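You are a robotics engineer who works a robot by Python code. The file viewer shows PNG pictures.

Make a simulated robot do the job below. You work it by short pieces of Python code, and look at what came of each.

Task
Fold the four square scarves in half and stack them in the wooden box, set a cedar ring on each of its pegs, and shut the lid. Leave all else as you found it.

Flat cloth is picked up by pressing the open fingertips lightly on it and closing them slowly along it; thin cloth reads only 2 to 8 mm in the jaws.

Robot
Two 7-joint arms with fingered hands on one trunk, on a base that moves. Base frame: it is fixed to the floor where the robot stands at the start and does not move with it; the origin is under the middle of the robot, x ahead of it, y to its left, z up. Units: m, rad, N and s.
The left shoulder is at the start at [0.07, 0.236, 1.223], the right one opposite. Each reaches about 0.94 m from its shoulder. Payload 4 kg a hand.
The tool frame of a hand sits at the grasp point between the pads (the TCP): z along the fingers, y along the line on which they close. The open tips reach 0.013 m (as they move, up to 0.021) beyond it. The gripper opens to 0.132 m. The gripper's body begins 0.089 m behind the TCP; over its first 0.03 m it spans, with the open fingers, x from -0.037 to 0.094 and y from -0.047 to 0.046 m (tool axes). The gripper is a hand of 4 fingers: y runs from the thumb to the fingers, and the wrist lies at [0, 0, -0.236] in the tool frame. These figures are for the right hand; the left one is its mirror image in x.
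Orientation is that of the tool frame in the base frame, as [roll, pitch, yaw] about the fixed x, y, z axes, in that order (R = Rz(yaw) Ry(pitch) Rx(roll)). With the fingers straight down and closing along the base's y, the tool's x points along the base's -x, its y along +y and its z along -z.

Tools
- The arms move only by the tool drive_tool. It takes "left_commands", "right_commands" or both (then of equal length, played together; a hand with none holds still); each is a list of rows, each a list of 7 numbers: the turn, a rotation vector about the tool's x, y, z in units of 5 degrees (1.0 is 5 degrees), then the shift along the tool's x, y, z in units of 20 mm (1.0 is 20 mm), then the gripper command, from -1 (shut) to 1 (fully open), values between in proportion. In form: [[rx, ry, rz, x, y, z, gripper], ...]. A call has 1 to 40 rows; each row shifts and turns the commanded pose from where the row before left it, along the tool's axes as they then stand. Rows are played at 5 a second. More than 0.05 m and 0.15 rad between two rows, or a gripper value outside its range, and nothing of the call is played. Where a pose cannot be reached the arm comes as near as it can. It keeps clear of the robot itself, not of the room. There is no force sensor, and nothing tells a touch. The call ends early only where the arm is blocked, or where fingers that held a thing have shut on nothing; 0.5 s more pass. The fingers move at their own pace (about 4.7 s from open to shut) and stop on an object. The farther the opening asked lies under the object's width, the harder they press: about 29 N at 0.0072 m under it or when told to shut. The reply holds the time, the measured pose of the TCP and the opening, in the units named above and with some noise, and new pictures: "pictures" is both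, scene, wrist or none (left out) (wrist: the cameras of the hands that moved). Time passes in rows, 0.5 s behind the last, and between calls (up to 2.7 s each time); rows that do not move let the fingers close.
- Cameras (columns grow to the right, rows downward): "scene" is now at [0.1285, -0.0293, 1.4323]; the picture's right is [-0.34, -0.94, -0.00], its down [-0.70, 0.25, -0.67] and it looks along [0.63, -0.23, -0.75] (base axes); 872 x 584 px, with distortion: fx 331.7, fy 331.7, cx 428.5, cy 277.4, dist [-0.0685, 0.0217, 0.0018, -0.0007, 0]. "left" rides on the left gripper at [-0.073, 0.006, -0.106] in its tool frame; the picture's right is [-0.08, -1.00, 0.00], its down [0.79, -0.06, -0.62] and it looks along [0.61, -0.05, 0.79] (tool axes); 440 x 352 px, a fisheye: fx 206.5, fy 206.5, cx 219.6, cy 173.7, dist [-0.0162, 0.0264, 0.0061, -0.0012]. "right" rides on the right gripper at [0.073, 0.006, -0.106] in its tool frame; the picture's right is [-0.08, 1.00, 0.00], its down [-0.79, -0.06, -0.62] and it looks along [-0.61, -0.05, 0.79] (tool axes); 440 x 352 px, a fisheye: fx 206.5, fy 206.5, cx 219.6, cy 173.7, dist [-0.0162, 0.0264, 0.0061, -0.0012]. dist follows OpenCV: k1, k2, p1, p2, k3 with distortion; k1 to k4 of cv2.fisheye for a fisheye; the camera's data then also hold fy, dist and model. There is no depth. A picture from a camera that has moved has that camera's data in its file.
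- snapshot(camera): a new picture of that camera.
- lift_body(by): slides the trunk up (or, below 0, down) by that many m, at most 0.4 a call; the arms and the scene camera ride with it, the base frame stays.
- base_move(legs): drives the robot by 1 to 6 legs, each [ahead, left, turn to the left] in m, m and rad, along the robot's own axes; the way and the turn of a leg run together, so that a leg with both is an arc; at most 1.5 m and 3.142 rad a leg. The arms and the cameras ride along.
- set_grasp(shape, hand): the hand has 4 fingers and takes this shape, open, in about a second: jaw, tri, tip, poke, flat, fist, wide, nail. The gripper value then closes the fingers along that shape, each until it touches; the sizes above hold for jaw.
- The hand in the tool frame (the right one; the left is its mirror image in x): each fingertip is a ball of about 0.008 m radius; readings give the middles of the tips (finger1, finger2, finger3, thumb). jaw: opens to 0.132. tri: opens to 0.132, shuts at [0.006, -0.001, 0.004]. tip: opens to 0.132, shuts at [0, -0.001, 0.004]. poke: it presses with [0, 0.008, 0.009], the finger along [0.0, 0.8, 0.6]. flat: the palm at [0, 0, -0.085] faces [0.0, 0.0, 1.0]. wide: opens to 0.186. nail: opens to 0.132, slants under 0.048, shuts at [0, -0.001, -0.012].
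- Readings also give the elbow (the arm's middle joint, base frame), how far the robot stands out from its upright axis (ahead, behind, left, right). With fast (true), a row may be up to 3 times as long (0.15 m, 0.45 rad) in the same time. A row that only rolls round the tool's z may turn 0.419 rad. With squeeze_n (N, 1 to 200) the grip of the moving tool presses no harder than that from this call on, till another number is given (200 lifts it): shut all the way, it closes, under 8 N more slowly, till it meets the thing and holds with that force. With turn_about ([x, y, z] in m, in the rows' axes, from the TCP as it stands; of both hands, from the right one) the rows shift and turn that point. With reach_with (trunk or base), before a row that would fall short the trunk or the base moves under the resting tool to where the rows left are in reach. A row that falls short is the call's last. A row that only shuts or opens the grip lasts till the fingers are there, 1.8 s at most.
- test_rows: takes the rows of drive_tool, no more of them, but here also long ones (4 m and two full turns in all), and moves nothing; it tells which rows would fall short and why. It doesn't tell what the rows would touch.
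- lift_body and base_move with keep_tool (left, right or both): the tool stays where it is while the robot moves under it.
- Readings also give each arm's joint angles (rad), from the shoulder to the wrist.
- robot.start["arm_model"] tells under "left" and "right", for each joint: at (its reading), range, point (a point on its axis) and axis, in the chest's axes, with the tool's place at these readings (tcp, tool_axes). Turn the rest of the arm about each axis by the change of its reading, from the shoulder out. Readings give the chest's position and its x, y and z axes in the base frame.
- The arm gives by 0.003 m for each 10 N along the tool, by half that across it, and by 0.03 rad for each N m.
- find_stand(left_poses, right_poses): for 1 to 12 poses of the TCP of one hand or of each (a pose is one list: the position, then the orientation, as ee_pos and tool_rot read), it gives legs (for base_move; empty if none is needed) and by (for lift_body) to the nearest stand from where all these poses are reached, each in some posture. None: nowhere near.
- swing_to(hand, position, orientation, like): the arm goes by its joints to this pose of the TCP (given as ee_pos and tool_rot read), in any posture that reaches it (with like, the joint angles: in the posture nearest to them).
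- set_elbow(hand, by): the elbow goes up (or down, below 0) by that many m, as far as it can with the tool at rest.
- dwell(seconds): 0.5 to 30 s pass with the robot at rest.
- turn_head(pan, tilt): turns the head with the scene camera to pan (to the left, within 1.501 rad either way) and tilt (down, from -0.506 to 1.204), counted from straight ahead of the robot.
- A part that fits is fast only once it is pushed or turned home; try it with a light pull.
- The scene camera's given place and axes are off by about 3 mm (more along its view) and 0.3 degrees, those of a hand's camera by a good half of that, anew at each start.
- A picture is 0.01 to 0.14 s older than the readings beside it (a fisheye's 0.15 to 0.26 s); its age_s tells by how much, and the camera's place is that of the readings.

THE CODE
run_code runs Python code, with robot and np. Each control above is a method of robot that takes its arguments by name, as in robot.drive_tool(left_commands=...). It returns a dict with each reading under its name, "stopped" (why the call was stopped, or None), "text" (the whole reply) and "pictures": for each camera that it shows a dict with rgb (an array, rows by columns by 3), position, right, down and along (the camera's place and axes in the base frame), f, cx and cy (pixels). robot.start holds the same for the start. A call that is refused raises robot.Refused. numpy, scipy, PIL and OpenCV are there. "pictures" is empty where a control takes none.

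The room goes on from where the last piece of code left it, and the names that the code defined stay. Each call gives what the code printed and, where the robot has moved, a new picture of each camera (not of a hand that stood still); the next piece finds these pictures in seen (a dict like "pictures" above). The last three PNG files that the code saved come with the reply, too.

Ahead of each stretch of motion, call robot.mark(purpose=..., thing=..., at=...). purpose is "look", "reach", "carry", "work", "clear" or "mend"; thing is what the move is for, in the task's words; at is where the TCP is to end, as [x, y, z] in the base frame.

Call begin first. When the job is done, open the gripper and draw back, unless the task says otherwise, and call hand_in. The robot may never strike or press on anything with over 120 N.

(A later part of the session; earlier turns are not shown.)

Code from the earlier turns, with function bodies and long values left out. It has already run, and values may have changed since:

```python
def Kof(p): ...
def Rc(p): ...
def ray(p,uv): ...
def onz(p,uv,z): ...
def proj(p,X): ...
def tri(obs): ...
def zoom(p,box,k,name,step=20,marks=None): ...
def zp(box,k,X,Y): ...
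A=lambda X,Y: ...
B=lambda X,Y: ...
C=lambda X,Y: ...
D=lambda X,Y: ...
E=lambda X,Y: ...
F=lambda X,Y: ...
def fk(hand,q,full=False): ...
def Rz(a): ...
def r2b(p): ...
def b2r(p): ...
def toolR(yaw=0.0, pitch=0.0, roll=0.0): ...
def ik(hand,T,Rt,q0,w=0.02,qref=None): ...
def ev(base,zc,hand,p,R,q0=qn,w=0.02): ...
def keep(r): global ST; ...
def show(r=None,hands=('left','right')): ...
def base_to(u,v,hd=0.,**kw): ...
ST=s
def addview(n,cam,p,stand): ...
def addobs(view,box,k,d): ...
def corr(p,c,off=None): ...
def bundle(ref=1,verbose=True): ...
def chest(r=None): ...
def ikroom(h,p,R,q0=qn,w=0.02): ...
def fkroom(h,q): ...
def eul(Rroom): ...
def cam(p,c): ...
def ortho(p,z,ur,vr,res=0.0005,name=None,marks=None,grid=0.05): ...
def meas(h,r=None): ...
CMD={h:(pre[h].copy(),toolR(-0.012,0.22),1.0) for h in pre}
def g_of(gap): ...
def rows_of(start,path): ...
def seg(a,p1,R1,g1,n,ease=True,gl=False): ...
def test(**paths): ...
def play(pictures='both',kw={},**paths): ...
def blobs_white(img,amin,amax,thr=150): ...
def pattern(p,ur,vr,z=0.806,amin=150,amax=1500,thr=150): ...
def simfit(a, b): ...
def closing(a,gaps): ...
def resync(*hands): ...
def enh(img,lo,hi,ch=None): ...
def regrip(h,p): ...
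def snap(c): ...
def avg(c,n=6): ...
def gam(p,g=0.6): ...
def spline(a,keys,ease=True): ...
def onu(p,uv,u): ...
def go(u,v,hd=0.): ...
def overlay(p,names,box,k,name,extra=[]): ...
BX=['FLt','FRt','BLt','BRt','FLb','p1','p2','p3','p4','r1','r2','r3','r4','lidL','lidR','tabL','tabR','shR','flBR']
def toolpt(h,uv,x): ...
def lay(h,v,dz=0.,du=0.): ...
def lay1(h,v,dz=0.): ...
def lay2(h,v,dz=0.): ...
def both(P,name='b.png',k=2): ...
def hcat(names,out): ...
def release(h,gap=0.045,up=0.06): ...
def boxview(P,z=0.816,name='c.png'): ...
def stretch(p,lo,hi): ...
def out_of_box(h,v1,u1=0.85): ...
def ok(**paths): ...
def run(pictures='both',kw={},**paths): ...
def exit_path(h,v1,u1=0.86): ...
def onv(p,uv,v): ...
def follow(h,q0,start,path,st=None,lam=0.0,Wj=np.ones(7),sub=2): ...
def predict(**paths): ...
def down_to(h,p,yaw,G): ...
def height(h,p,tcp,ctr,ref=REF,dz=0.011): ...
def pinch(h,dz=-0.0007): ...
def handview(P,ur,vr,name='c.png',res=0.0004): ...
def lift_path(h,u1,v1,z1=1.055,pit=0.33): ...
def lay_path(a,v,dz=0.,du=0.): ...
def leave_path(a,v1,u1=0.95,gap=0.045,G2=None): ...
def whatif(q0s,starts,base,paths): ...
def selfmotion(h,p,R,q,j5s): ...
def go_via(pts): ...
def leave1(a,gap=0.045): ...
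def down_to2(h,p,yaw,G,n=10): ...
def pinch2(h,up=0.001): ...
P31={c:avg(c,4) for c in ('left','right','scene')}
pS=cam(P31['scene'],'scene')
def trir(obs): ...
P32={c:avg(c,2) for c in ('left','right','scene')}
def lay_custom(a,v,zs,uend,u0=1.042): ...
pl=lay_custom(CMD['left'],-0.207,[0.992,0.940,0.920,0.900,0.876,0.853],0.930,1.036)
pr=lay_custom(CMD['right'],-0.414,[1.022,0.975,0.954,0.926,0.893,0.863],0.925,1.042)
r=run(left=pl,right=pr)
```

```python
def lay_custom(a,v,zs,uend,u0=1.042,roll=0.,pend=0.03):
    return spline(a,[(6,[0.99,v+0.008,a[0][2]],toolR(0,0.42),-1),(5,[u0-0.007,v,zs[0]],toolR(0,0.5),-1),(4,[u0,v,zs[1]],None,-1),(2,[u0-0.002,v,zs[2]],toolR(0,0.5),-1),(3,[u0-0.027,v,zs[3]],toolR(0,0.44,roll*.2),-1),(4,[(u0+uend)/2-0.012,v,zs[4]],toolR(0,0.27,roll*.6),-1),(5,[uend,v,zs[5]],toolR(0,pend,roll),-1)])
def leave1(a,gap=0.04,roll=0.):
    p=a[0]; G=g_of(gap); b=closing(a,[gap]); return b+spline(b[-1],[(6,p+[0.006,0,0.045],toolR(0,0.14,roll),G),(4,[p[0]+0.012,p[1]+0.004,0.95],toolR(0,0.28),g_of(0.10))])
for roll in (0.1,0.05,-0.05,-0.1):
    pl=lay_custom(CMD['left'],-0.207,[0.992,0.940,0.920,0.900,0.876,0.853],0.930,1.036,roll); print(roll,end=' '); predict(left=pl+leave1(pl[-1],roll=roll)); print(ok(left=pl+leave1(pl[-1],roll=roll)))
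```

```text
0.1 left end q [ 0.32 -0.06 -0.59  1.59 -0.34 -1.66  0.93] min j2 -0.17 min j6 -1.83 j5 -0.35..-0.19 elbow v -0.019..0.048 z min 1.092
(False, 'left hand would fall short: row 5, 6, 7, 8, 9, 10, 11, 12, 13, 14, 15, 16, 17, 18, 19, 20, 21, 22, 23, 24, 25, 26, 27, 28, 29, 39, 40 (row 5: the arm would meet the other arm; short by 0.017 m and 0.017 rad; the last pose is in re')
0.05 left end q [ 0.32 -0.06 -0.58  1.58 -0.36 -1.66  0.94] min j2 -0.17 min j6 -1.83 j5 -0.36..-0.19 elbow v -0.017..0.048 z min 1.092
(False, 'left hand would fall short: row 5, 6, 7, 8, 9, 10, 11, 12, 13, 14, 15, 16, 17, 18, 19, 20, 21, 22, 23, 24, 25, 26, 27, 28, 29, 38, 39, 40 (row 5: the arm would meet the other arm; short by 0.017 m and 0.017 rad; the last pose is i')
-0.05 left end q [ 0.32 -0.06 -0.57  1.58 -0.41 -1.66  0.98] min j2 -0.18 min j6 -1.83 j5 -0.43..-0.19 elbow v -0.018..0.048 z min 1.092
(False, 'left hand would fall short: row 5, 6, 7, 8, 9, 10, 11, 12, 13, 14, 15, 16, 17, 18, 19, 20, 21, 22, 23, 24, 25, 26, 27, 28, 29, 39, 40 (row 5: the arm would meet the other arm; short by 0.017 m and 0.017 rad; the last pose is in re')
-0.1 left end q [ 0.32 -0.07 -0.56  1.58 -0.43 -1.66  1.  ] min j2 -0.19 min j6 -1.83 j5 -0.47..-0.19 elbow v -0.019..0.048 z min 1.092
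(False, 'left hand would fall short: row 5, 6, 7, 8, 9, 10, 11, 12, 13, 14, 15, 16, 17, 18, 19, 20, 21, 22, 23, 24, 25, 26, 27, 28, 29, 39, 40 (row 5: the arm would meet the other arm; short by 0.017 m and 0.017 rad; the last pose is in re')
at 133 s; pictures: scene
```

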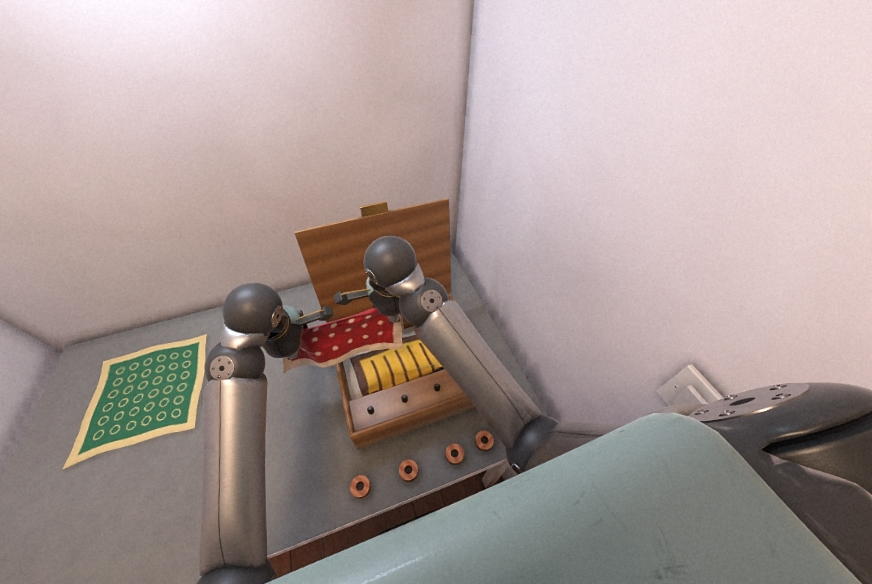

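```python
go_via([(0.40,-0.225,0)]); show()
pl=lay_custom(CMD['left'],-0.207,[0.992,0.940,0.920,0.900,0.876,0.853],0.930,1.036)
pr=lay_custom(CMD['right'],-0.414,[1.022,0.975,0.954,0.926,0.893,0.863],0.925,1.042)
predict(left=pl+leave1(pl[-1]),right=pr+leave1(pr[-1])); g=ok(left=pl+leave1(pl[-1]),right=pr+leave1(pr[-1])); print(g)
if g[0]:
    r=run(left=pl,right=pr); show()
    P33={c:avg(c,4) for c in ('left','right','scene')}; both(P33); boxview(P33,0.826)
```

```text
t 134.3 stopped None base room [ 0.3949 -0.2253] hd 0.004 chest z 1.4222 out [0.59, 0.29, 0.29, 0.3]
  left pos [ 0.9388 -0.1159  1.0385] z [ 0.341  0.003 -0.94 ] y [ 0.94  -0.002  0.341] gap 0.0027 elbow [ 0.56  -0.018  1.088] q [0.188, -0.059, -0.23, 1.974, -0.351, -1.847, 0.555]
  right pos [ 0.9489 -0.323   1.0671] z [ 0.365  0.    -0.931] y [ 0.931 -0.005  0.365] gap 0.0 elbow [ 0.588 -0.457  1.096] q [0.274, 0.021, -0.387, 1.984, -0.068, -1.883, 0.457]
left end q [ 0.27 -0.03 -0.47  1.65 -0.4  -1.66  0.86] min j2 -0.13 min j6 -1.83 j5 -0.40..-0.21 elbow v -0.045..0.024 z min 1.092
right end q [ 0.1   0.02 -0.13  1.85 -0.1  -1.67  0.23] min j2 -0.02 min j6 -1.87 j5 -0.10..-0.06 elbow v -0.477..-0.451 z min 1.080
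(True, 'every row is in reach')
left meas-cmd [-0.   1.4 -1.6] rot [ 0.     0.003 -0.002]
right meas-cmd [-1.2  1.7 -0.4] rot [ 0.002  0.007 -0.002]
t 140.9 stopped None base room [ 0.395  -0.2251] hd 0.004 chest z 1.4221 out [0.6, 0.29, 0.3, 0.3]
  left pos [ 0.93   -0.2056  0.8514] z [ 0.027 -0.    -1.   ] y [ 1.    -0.002  0.027] gap 0.0027 elbow [ 0.603 -0.045  1.106] q [0.325, -0.126, -0.374, 1.265, -0.349, -1.585, 0.738]
  right pos [ 0.9238 -0.4123  0.8626] z [ 0.023  0.002 -1.   ] y [ 1.    -0.002  0.023] gap 0.0 elbow [ 0.557 -0.45   1.086] q [0.175, -0.023, -0.084, 1.522, -0.087, -1.672, 0.176]
at 141 s; pictures: scene, right, left, b.png, c.png
```

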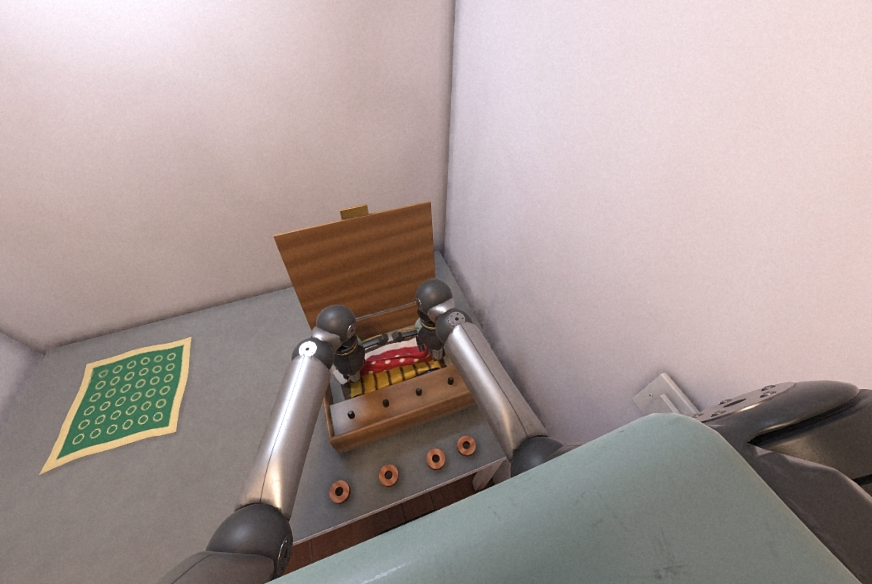

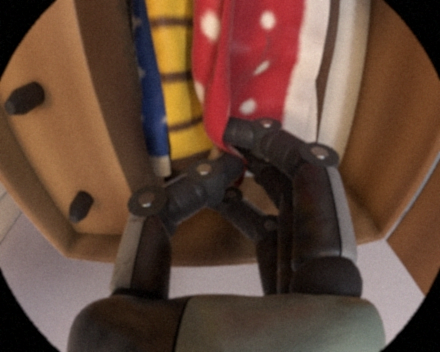

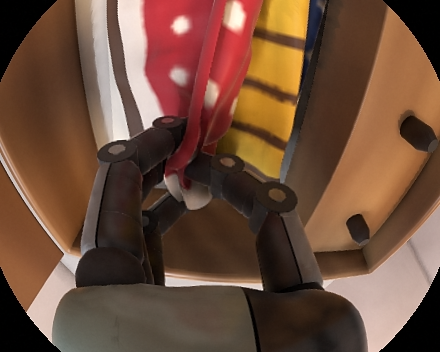

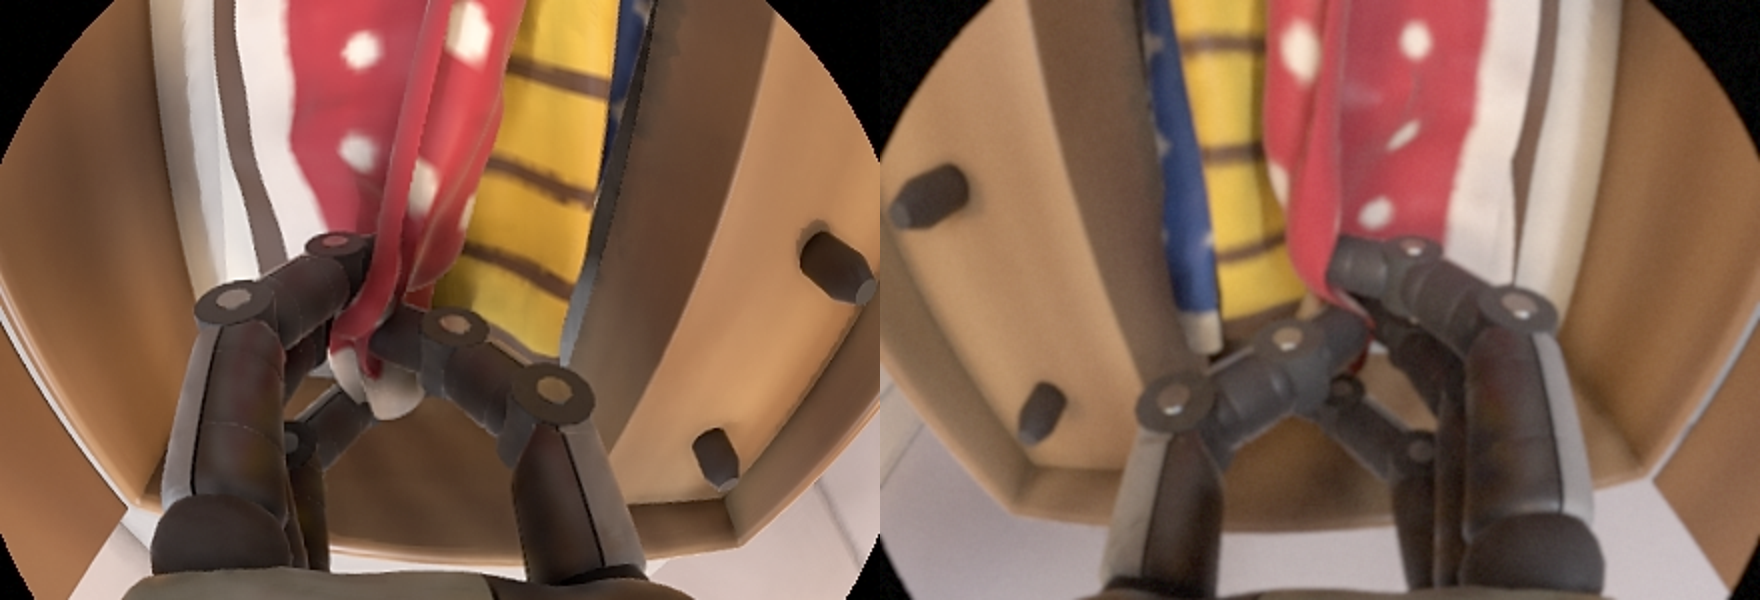

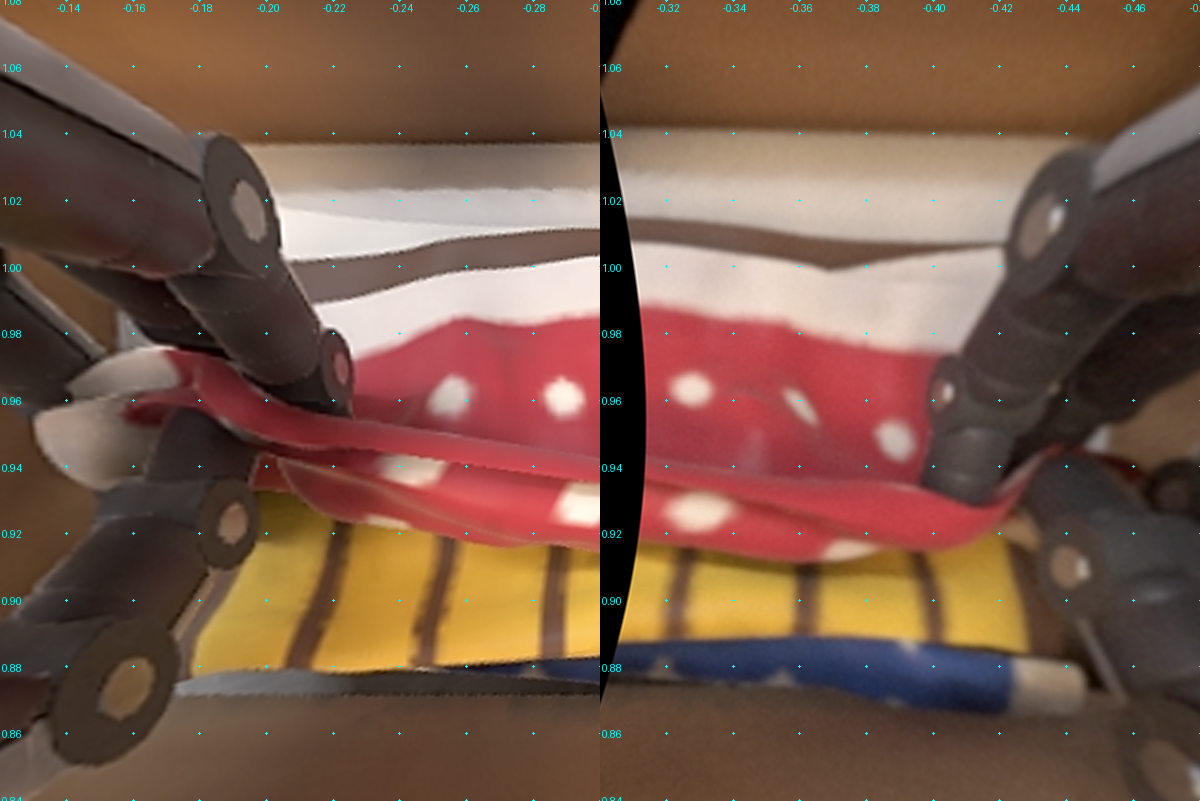

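```python
robot.mark(purpose='clear',thing='red scarf',at=r2b([0.93,-0.203,0.95]).tolist())
def leave2(a):
    p=a[0]; G=g_of(0.04); b=seg(a,[0.928,p[1],0.850],None,-1,2); b+=closing(b[-1],[0.04])
    return b+spline(b[-1],[(4,[0.922,p[1],0.872],toolR(0,0.03),G),(3,[0.912,p[1],0.898],toolR(0,0.08),G),(5,[0.93,p[1]+0.006,0.955],toolR(0,0.28),G)])
r=run(left=leave2(CMD['left']),right=leave2(CMD['right'])); show()
P34={c:avg(c,4) for c in ('left','right','scene')}; both(P34); boxview(P34,0.826)
```

```text
left meas-cmd [ 0.8  2.3 -1.6] rot [ 0.003  0.005 -0.001]
right meas-cmd [-0.   2.  -0.3] rot [ 0.     0.013 -0.003]
t 145.1 stopped None base room [ 0.395  -0.2251] hd 0.004 chest z 1.4221 out [0.59, 0.29, 0.3, 0.3]
  left pos [ 0.9308 -0.1987  0.9534] z [ 0.271  0.003 -0.963] y [ 0.963 -0.002  0.271] gap 0.0395 elbow [ 0.574 -0.013  1.092] q [0.237, -0.023, -0.48, 1.703, -0.349, -1.686, 0.82]
  right pos [ 0.93   -0.406   0.9547] z [ 0.263 -0.001 -0.965] y [ 0.965 -0.003  0.263] gap 0.0398 elbow [ 0.526 -0.463  1.079] q [0.082, 0.019, -0.143, 1.878, -0.079, -1.689, 0.225]
at 146 s; pictures: scene, right, left, b.png, c.png
```

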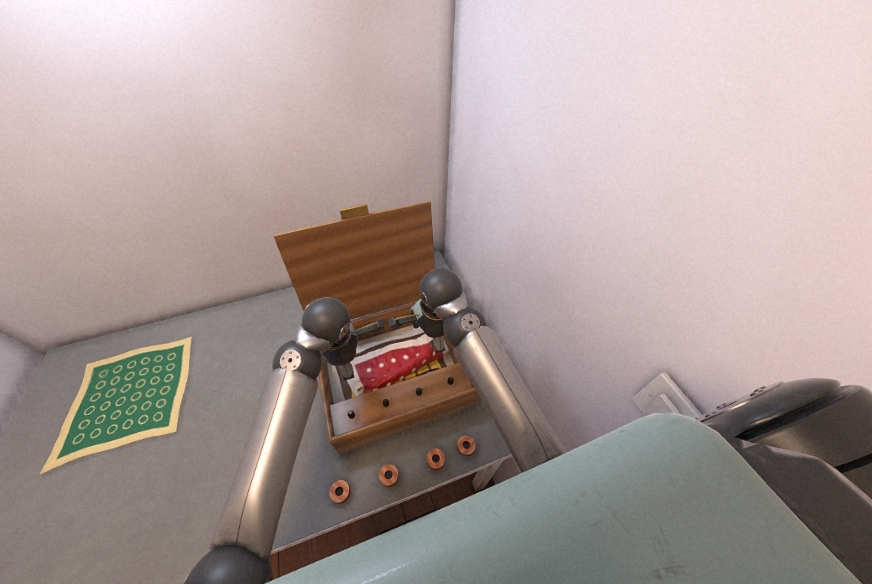

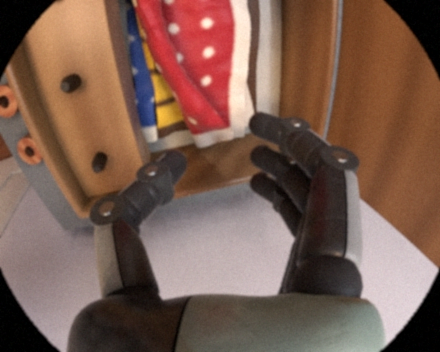

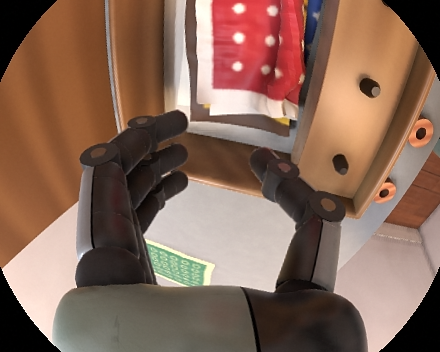

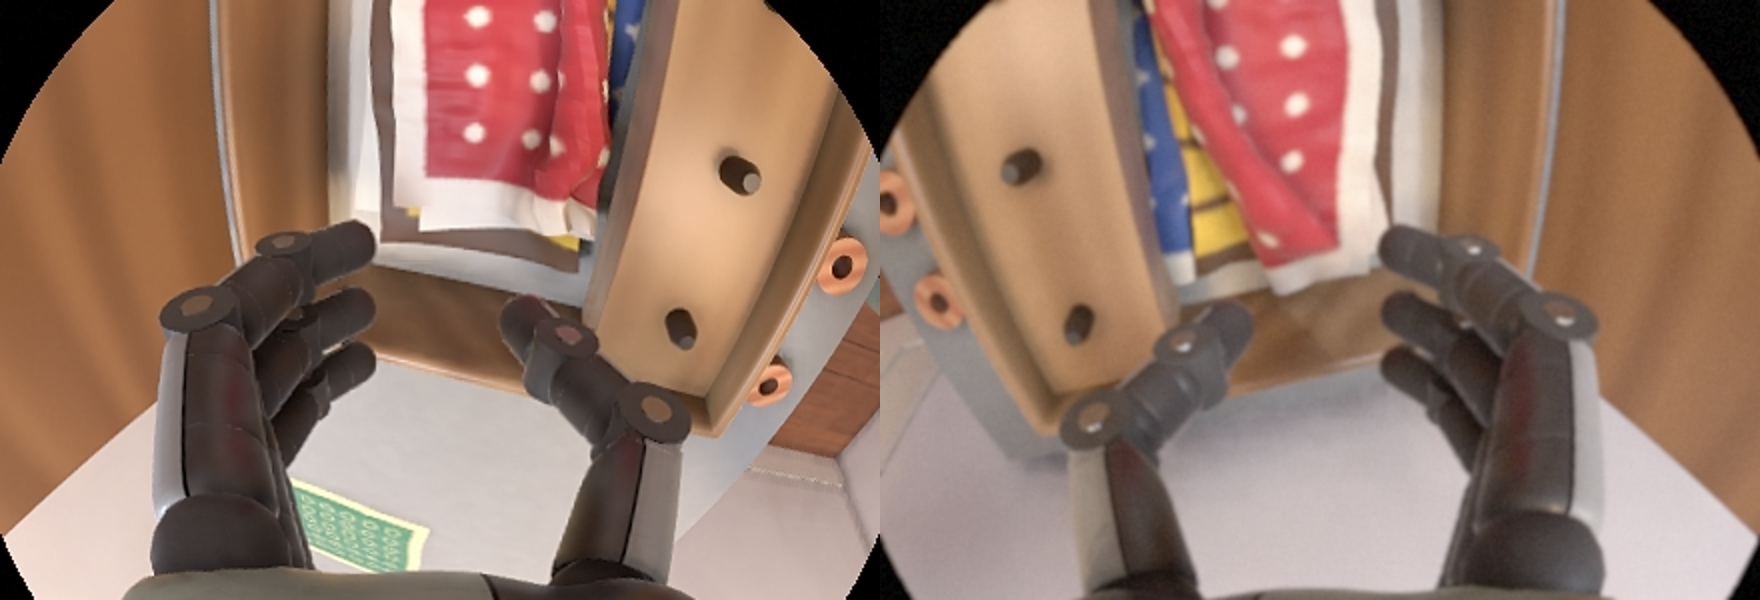

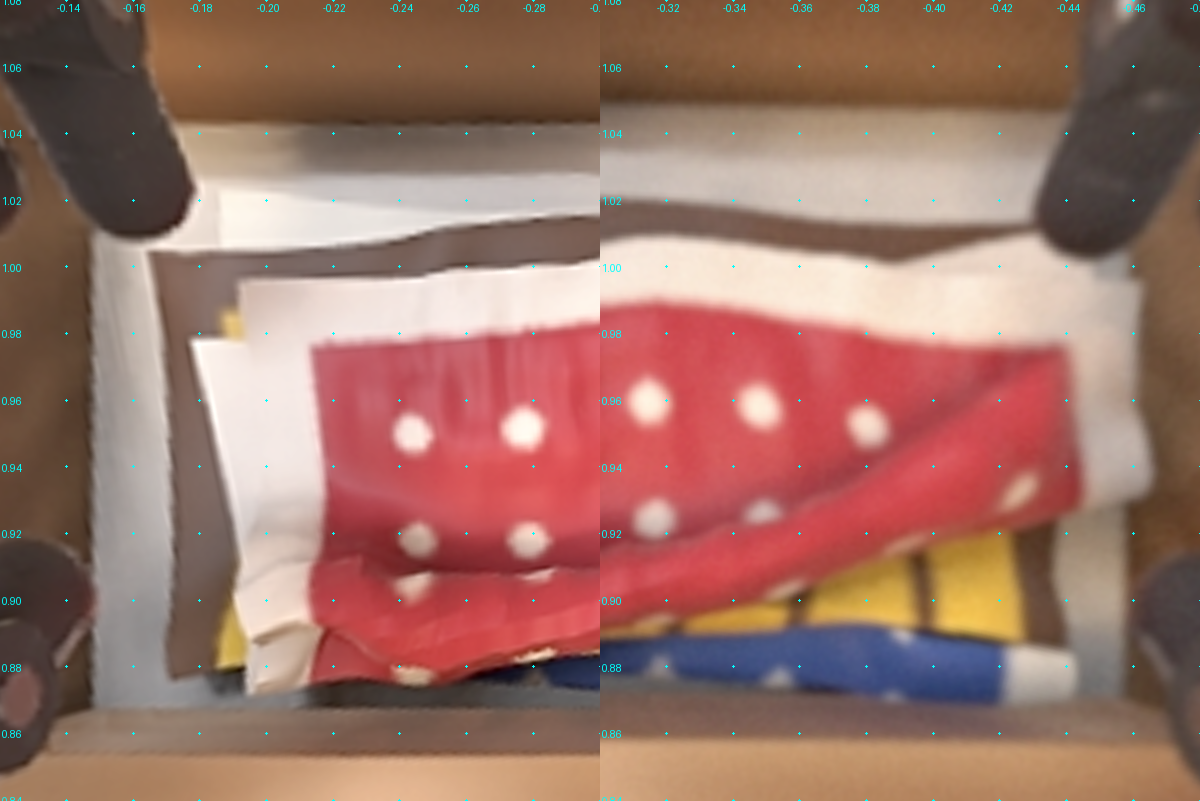

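```python
P34={c:avg(c,10) for c in ('left','right','scene')}
zoom(gam(P34['scene'],.8),(340,320,460,405),11,'a.png',step=10)
zoom(gam(P34['right'],.8),(120,0,290,160),7,'b.png',step=10)
```

```text
at 146 s; pictures: a.png, b.png
```

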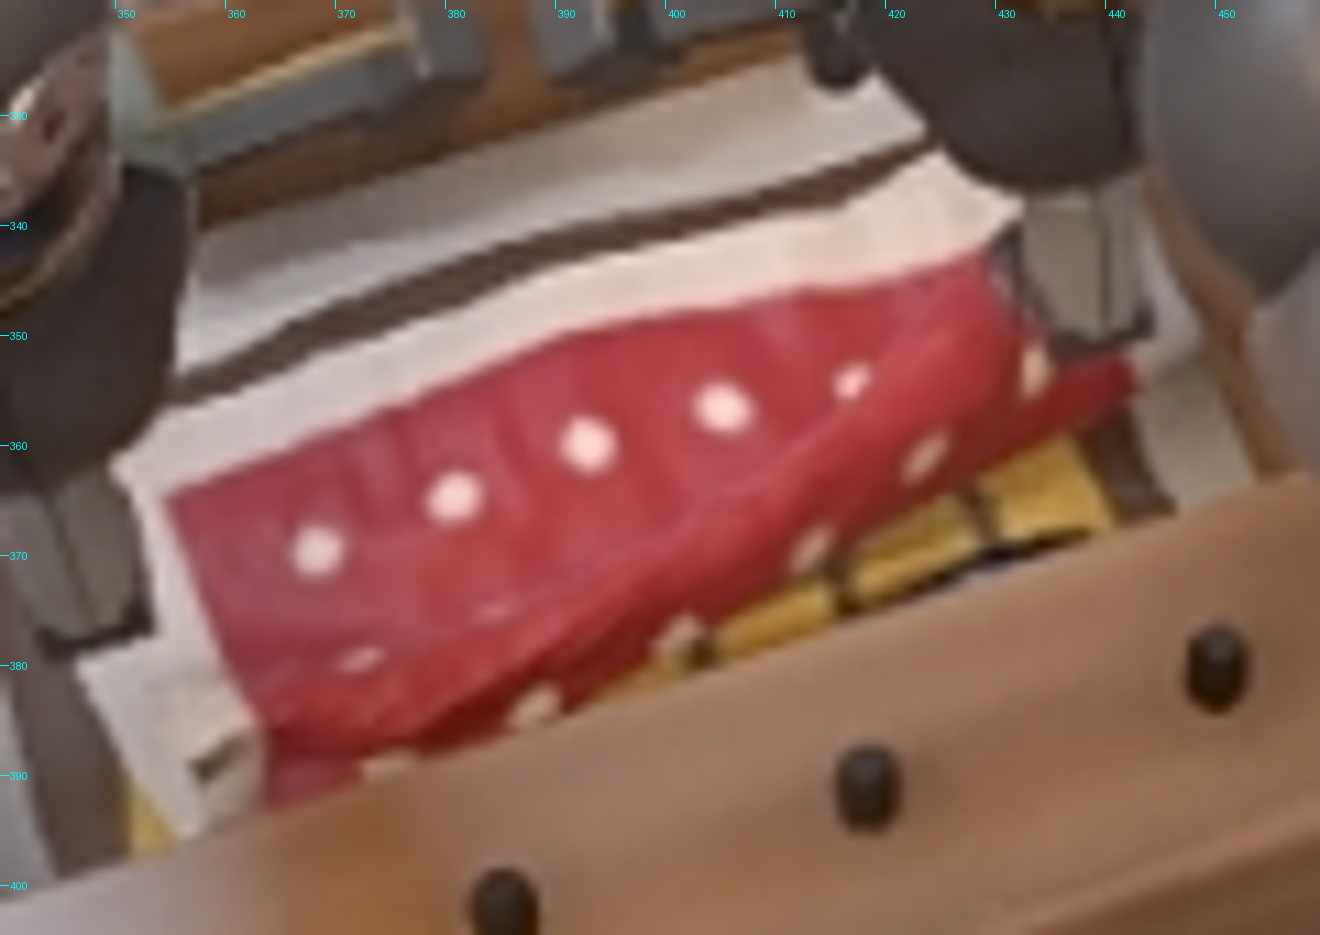

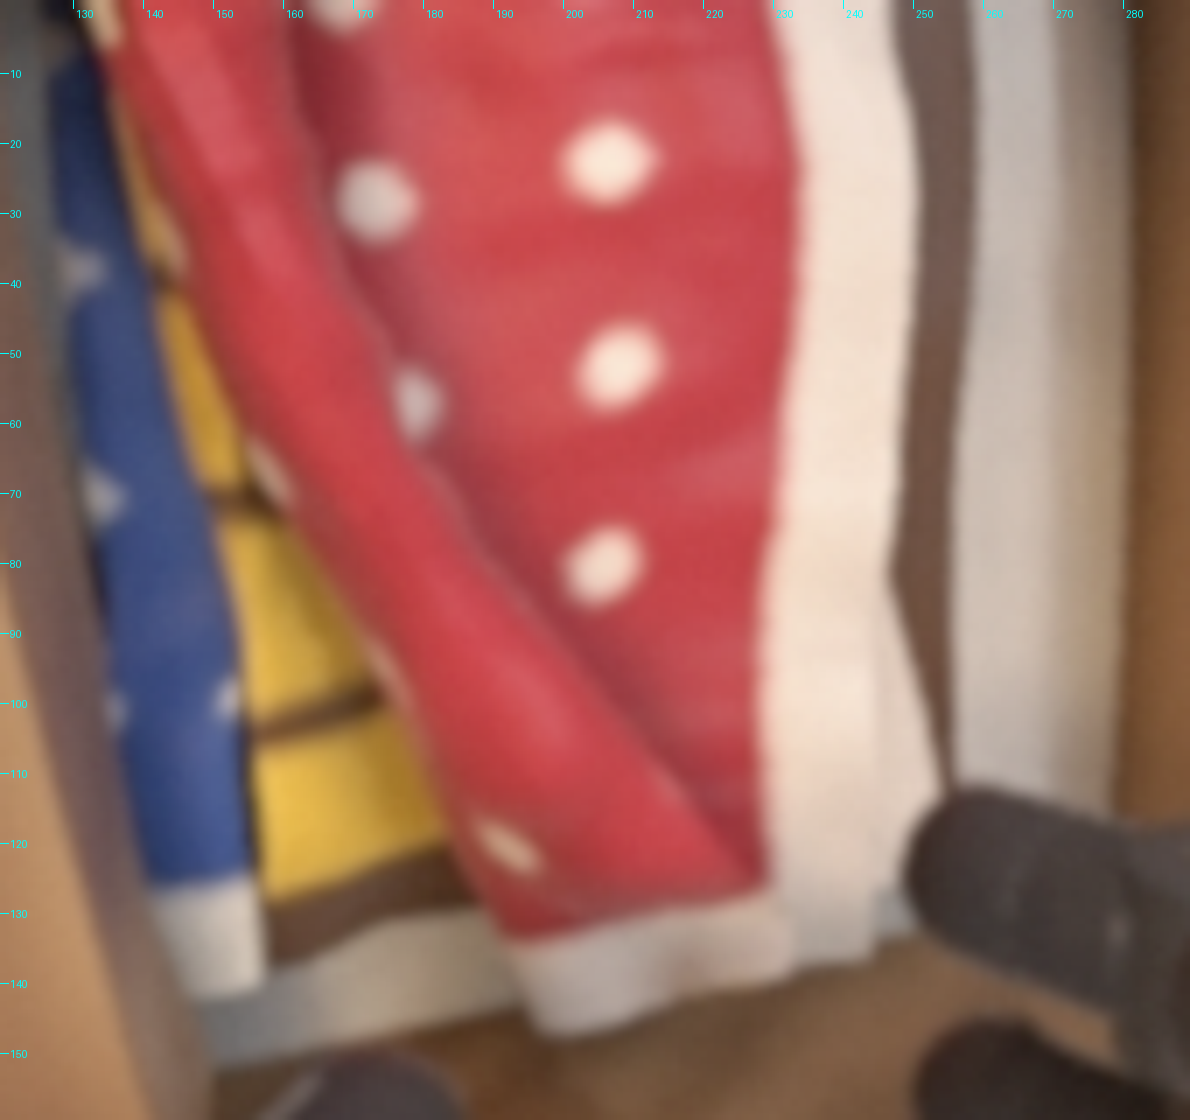

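```python
pS=cam(P34['scene'],'scene'); pR=cam(P34['right'],'right')
a_=lambda X,Y: zp((340,320),11,X,Y); b_=lambda X,Y: zp((120,0),7,X,Y)
for n,x,y in (('row6 c3',(589,445),(609,163)),('row6 c4',(721,409),(620,367)),('row6 c5',(853,382),(604,567)),('hem kink',(843,200),(890,580)),('flap dot c6',(1034,366),(510,848)),('flap dot c5',(924,456),(387,672)),('flap dot c4',(812,550),(270,470)),('crest end',(980,252),(770,885)),('hinge end',(1138,385),(505,943))):
    print(n,trir([(pS,a_(*x)),(pR,b_(*y))]))
```

```text
row6 c3 (array([ 0.962 , -0.3139,  0.8149]), array([0.0001, 0.0001]))
row6 c4 (array([ 0.9607, -0.3482,  0.8142]), array([0.0004, 0.0004]))
row6 c5 (array([ 0.9529, -0.3806,  0.8218]), array([0.0007, 0.0007]))
hem kink (array([ 1.007 , -0.3938,  0.8136]), array([0.0019, 0.0019]))
flap dot c6 (array([ 0.9288, -0.4185,  0.8465]), array([0., 0.]))
flap dot c5 (array([ 0.9147, -0.3857,  0.8479]), array([0.0004, 0.0004]))
flap dot c4 (array([ 0.9032, -0.3536,  0.8427]), array([0., 0.]))
crest end (array([ 0.9598, -0.4188,  0.8637]), array([0.0074, 0.0074]))
hinge end (array([ 0.9273, -0.4458,  0.8231]), array([0.0001, 0.0001]))
at 146 s; pictures: none, as the robot has not moved
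```

```python
robot.mark(purpose='mend',thing='red scarf',at=r2b([0.898,-0.414,0.848]).tolist())
Gc=g_of(0.003); v=-0.414
pr=spline(CMD['right'],[(6,[0.985,v,0.905],toolR(0,0.15),Gc),(5,[1.0,v,0.845],toolR(0,0.03),Gc)])
pr+=spline(pr[-1],[(4,[0.965,v,0.841],toolR(0,-0.13),Gc),(4,[0.927,v,0.843],toolR(0,-0.33),Gc),(4,[0.899,v,0.848],toolR(0,-0.44),Gc)])
predict(right=pr)
r=run(right=pr); show(hands=['right'])
P35={c:avg(c,6) for c in ('left','right','scene')}; both(P35); zoom(gam(P35['scene'],.8),(320,300,480,420),7,'a.png',step=10)
```

```text
right end q [ 0.45 -0.07 -0.02  1.03 -0.08 -1.93  0.14] min j2 -0.07 min j6 -1.93 j5 -0.09..-0.08 elbow v -0.459..-0.436 z min 1.082
right meas-cmd [-1.1  2.   0. ] rot [ 0.002  0.011 -0.007]
t 150.7 stopped None base room [ 0.395  -0.2251] hd 0.004 chest z 1.4221 out [0.66, 0.29, 0.3, 0.3]
  right pos [ 0.8979 -0.412   0.848 ] z [-0.435  0.005 -0.9  ] y [ 0.9   -0.005 -0.435] gap 0.0038 elbow [ 0.644 -0.438  1.123] q [0.445, -0.068, -0.012, 1.042, -0.077, -1.937, 0.138]
at 151 s; pictures: scene, right, b.png, a.png
```

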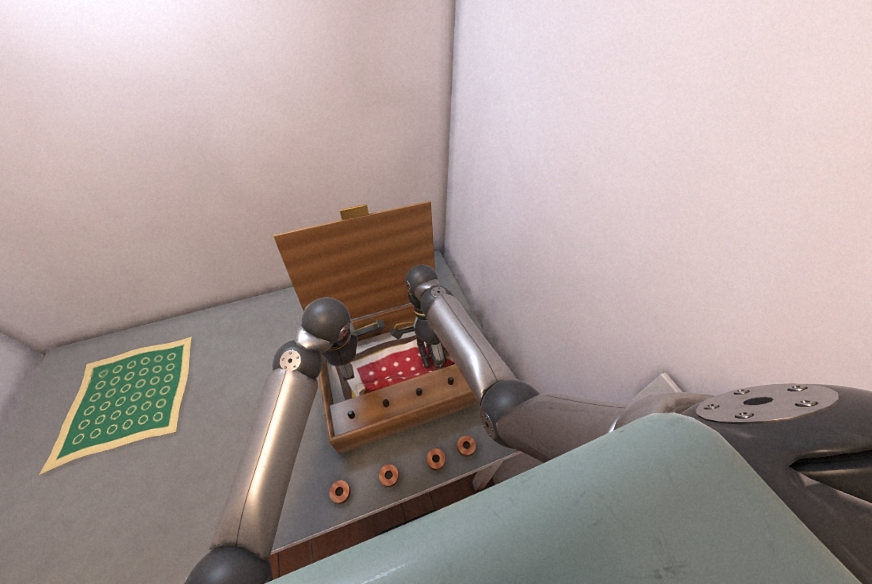

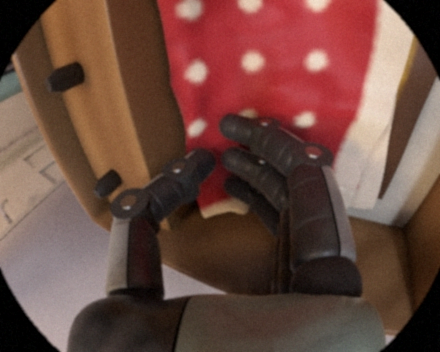

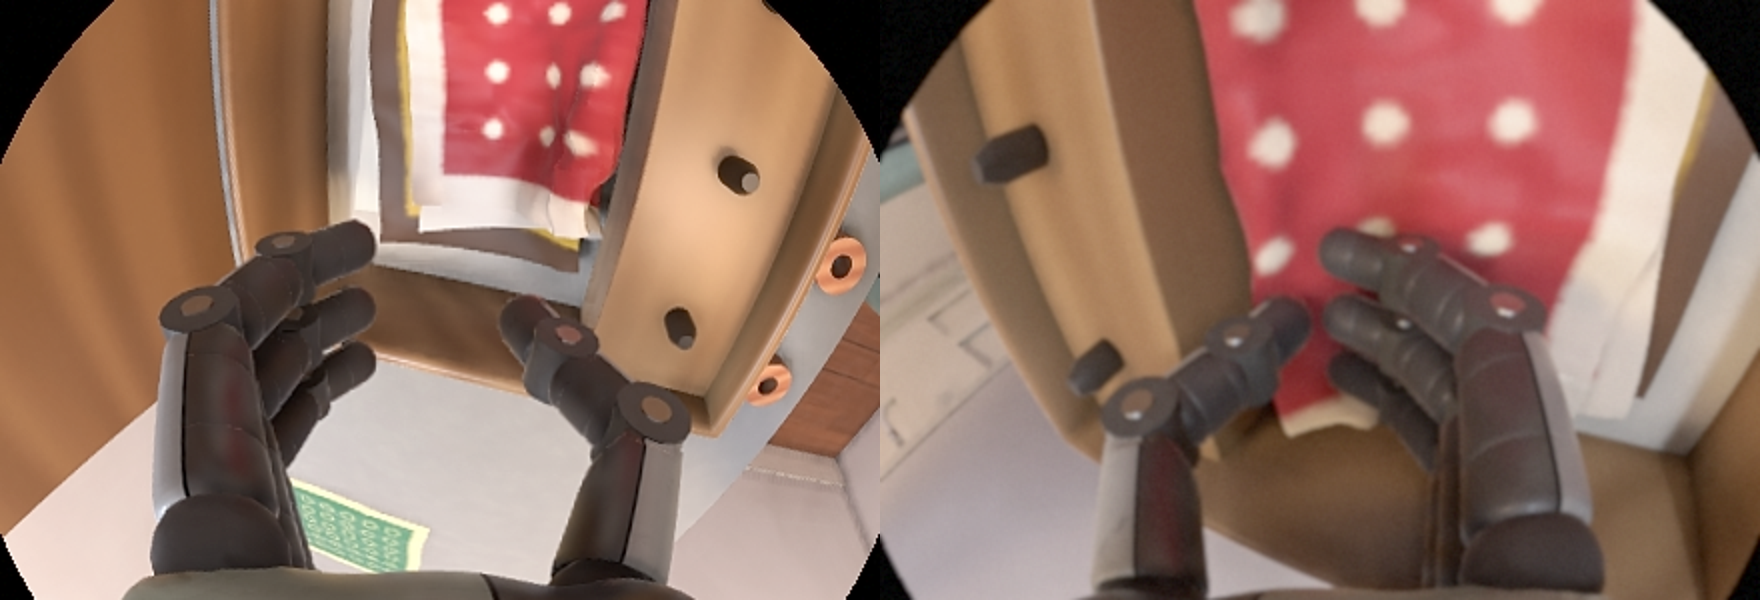

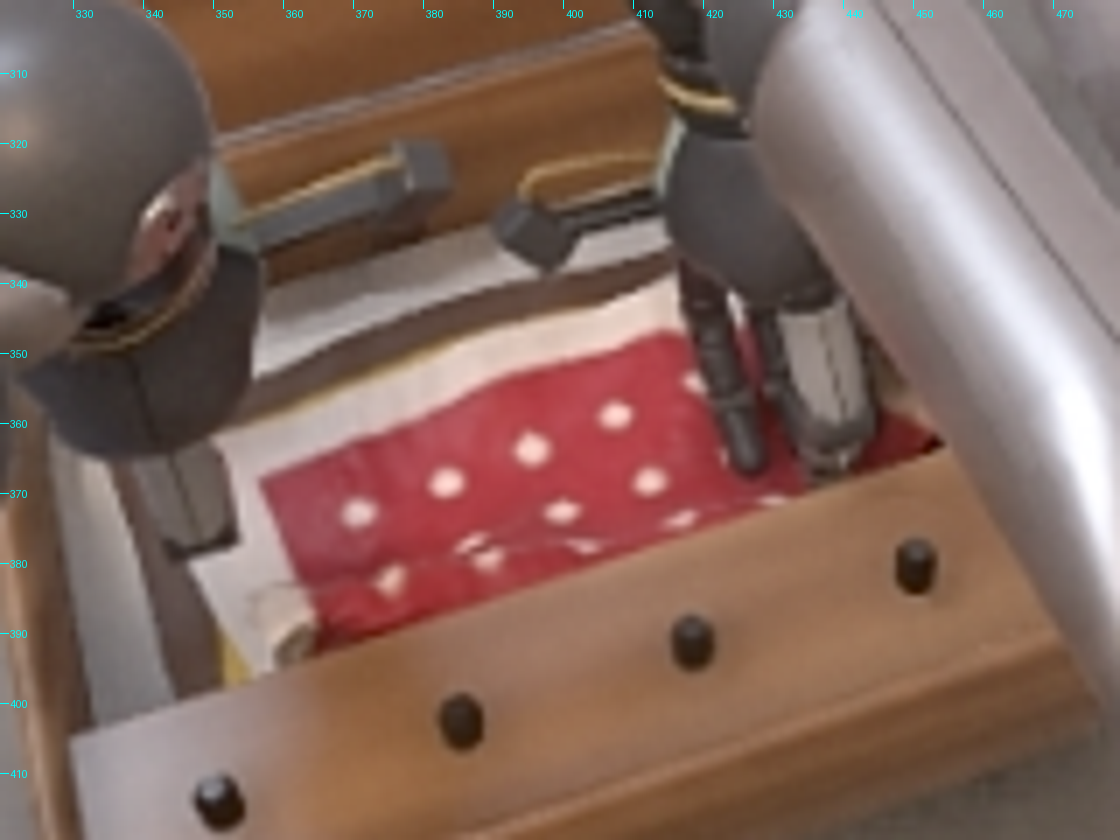

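```python
robot.mark(purpose='clear',thing='red scarf',at=r2b([0.93,-0.395,0.975]).tolist())
G=g_of(0.10)
pr=spline(CMD['right'],[(4,[0.905,-0.414,0.895],toolR(0,-0.25),Gc),(8,[0.93,-0.397,0.975],toolR(0,0.28),G)])
pl=seg(CMD['left'],[0.93,-0.185,0.975],toolR(0,0.28),G,12)
predict(left=pl,right=pr)
r=run(left=pl,right=pr); show()
P36={c:avg(c,6) for c in ('left','right','scene')}; both(P36); boxview(P36,0.822)
```

```text
left end q [ 0.22 -0.04 -0.42  1.77 -0.36 -1.74  0.77] min j2 -0.04 min j6 -1.74 j5 -0.36..-0.35 elbow v -0.016..-0.012 z min 1.090
right end q [ 0.1   0.   -0.15  1.92 -0.1  -1.74  0.26] min j2 -0.07 min j6 -1.98 j5 -0.10..-0.08 elbow v -0.457..-0.435 z min 1.080
left meas-cmd [ 0.6  1.8 -1. ] rot [ 0.002  0.005 -0.003]
right meas-cmd [-0.1  2.6  0.4] rot [ 0.002  0.005 -0.001]
t 153.5 stopped None base room [ 0.395  -0.2251] hd 0.004 chest z 1.4222 out [0.61, 0.29, 0.3, 0.3]
  left pos [ 0.9306 -0.1832  0.974 ] z [ 0.271  0.001 -0.963] y [ 0.963 -0.003  0.271] gap 0.0998 elbow [ 0.569 -0.017  1.091] q [0.222, -0.042, -0.417, 1.766, -0.36, -1.744, 0.764]
  right pos [ 0.9299 -0.3944  0.9754] z [ 0.271  0.002 -0.963] y [ 0.963 -0.001  0.271] gap 0.0976 elbow [ 0.532 -0.461  1.08 ] q [0.101, 0.014, -0.166, 1.915, -0.093, -1.74, 0.26]
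at 154 s; pictures: scene, right, left, b.png, c.png
```

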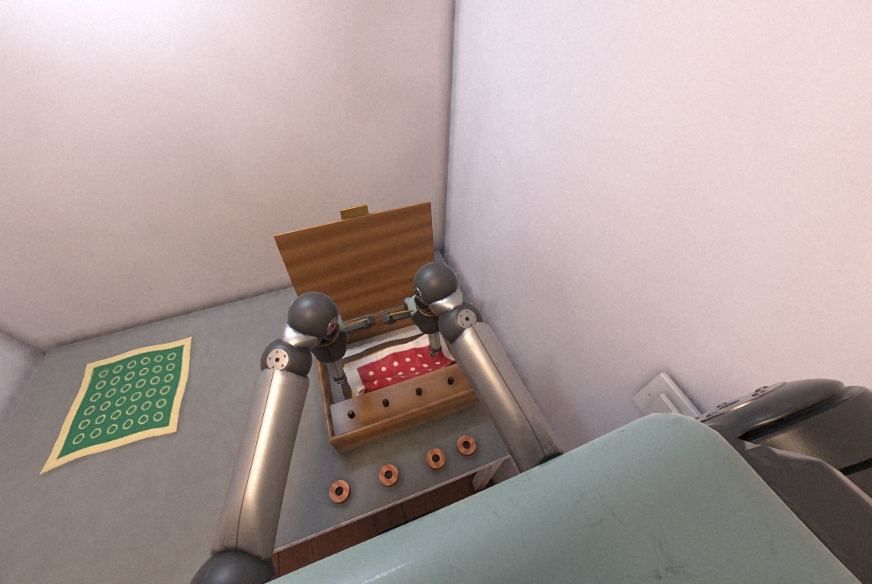

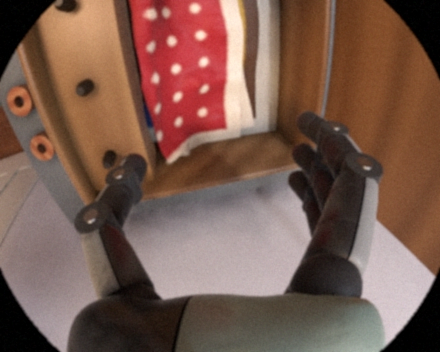

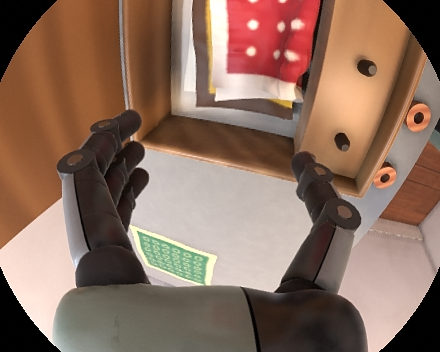

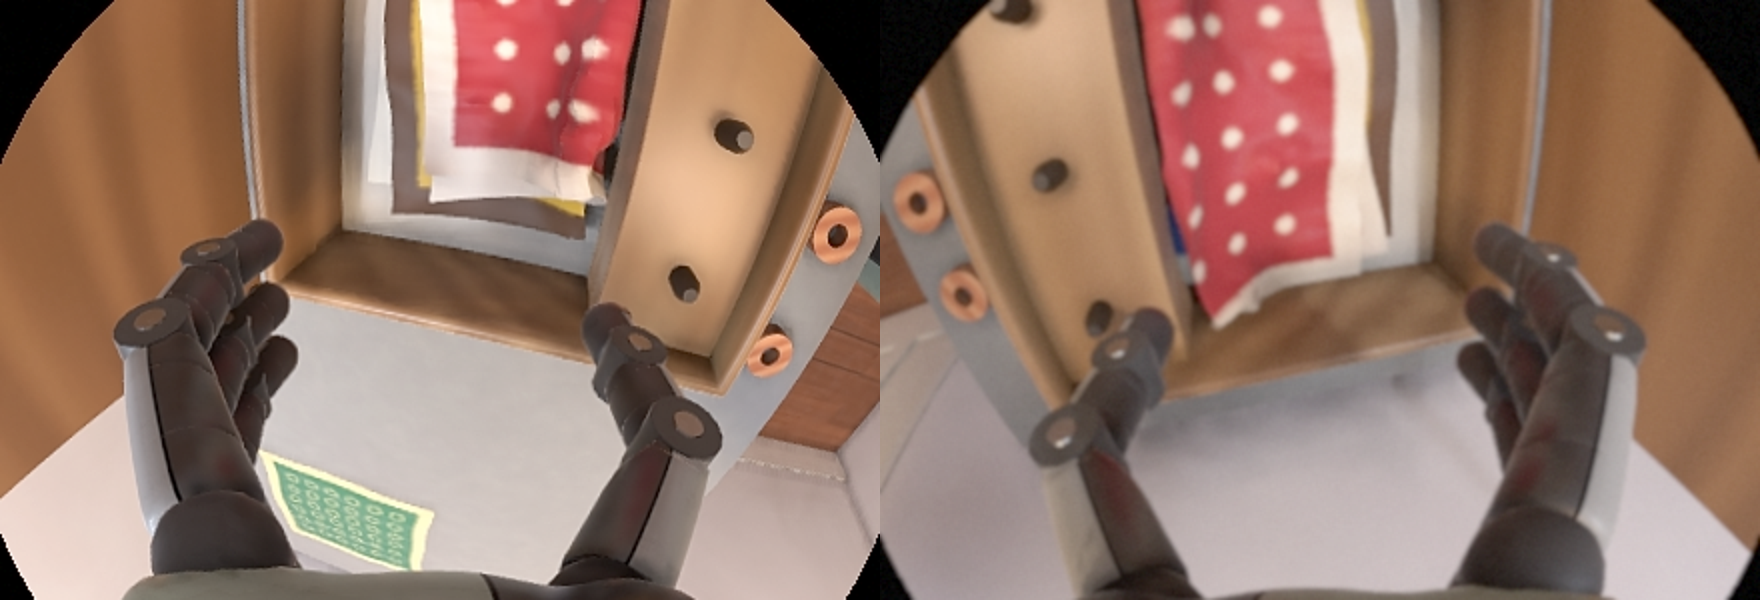

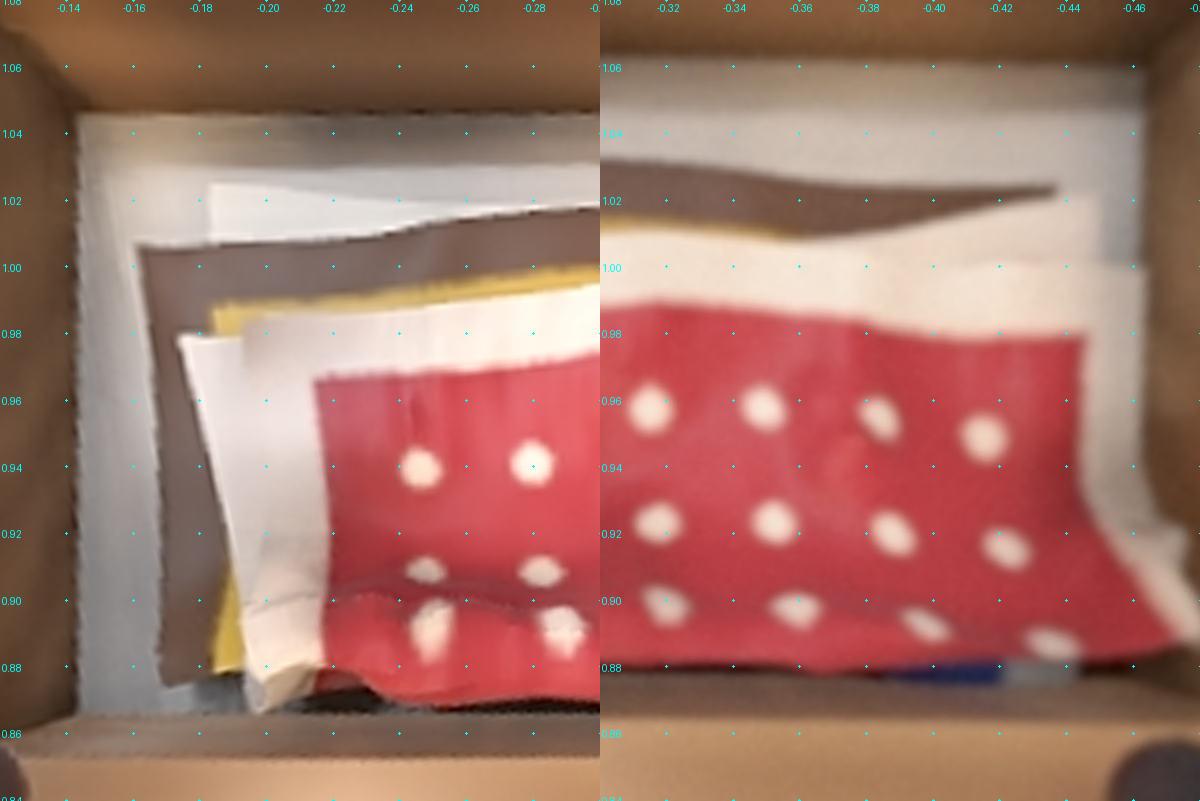

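```python
q0s={h:np.array(ST[h+'_joint angles']) for h in CMD}; b0=np.array([0.395,-0.2251,0])
for base in ((0.55,0.25,0),(0.55,0.25,0.12),(0.56,0.24,0.2)):
    M=Rz(base[2]); starts={h:(M@(CMD[h][0]-b0)+[base[0],base[1],0],M@CMD[h][1],G) for h in CMD}
    paths={}
    for h,p in (('left',np.array([1.103,0.482,0.811])),('right',np.array([1.105,0.273,0.815]))):
        paths[h]=spline(starts[h],[(10,p+[0,0,0.06],toolR(-0.03,0.06),G),(6,p,toolR(-0.03,0),G)])
    print(base,[starts[h][0].round(3) for h in starts]); whatif(q0s,starts,base,paths)
```

```text
(0.55, 0.25, 0) [array([1.085, 0.29 , 0.975]), array([1.085, 0.078, 0.975])]
  left end q [ 0.29  0.03  0.04  1.22 -0.42 -1.52  0.34] min j2 -0.07 min j6 -1.74 j5 -0.46..-0.38 elbow v 0.460..0.500 min j4 1.22
  right end q [ 0.46 -0.23 -0.44  0.92 -0.01 -1.43  0.54] min j2 -0.23 min j6 -1.74 j5 -0.08..0.00 elbow v 0.019..0.110 min j4 0.92
(0.55, 0.25, 0.12) [array([1.076, 0.354, 0.975]), array([1.102, 0.143, 0.975])]
  left end q [ 0.4  -0.   -0.11  1.08 -0.42 -1.47  0.37] min j2 -0.08 min j6 -1.73 j5 -0.48..-0.38 elbow v 0.474..0.509 min j4 1.08
  right end q [ 0.37 -0.15 -0.36  1.09  0.   -1.49  0.53] min j2 -0.15 min j6 -1.74 j5 -0.08..0.02 elbow v 0.036..0.106 min j4 1.09
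(0.56, 0.24, 0.2) [array([1.076, 0.386, 0.975]), array([1.118, 0.178, 0.975])]
  left end q [ 0.43 -0.03 -0.18  1.03 -0.43 -1.45  0.36] min j2 -0.09 min j6 -1.73 j5 -0.49..-0.38 elbow v 0.472..0.505 min j4 1.03
  right end q [ 0.3  -0.1  -0.32  1.21  0.02 -1.53  0.55] min j2 -0.10 min j6 -1.74 j5 -0.07..0.04 elbow v 0.038..0.096 min j4 1.21
at 154 s; pictures: none, as the robot has not moved
```

```python
robot.mark(purpose='reach',thing='green scarf',at=r2b([1.103,0.482,0.811]).tolist())
go_via([(0.42,0.04,0.08),(0.55,0.235,0.2)]); show()
P37={c:avg(c,4) for c in ('left','right','scene')}
ortho(cam(P37['scene'],'scene'),0.805,(0.92,1.28),(0.19,0.57),0.0004,'t3.png')
ortho(cam(P37['left'],'left'),0.803,(0.92,1.28),(0.19,0.57),0.0004,'t1.png')
hcat(['t1.png','t3.png'],'c.png')
```

```text
t 157.3 stopped None base room [0.5512 0.2302] hd 0.194 chest z 1.4221 out [0.61, 0.29, 0.3, 0.3]
  left pos [1.0695 0.3764 0.9736] z [ 0.266  0.053 -0.963] y [0.945 0.18  0.271] gap 0.0998 elbow [0.683 0.469 1.091] q [0.222, -0.042, -0.417, 1.766, -0.36, -1.744, 0.764]
  right pos [1.1087 0.1687 0.9753] z [ 0.264  0.052 -0.963] y [0.945 0.184 0.269] gap 0.0979 elbow [0.731 0.027 1.08 ] q [0.101, 0.012, -0.164, 1.915, -0.093, -1.74, 0.258]
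at 157 s; pictures: scene, right, left, c.png
```

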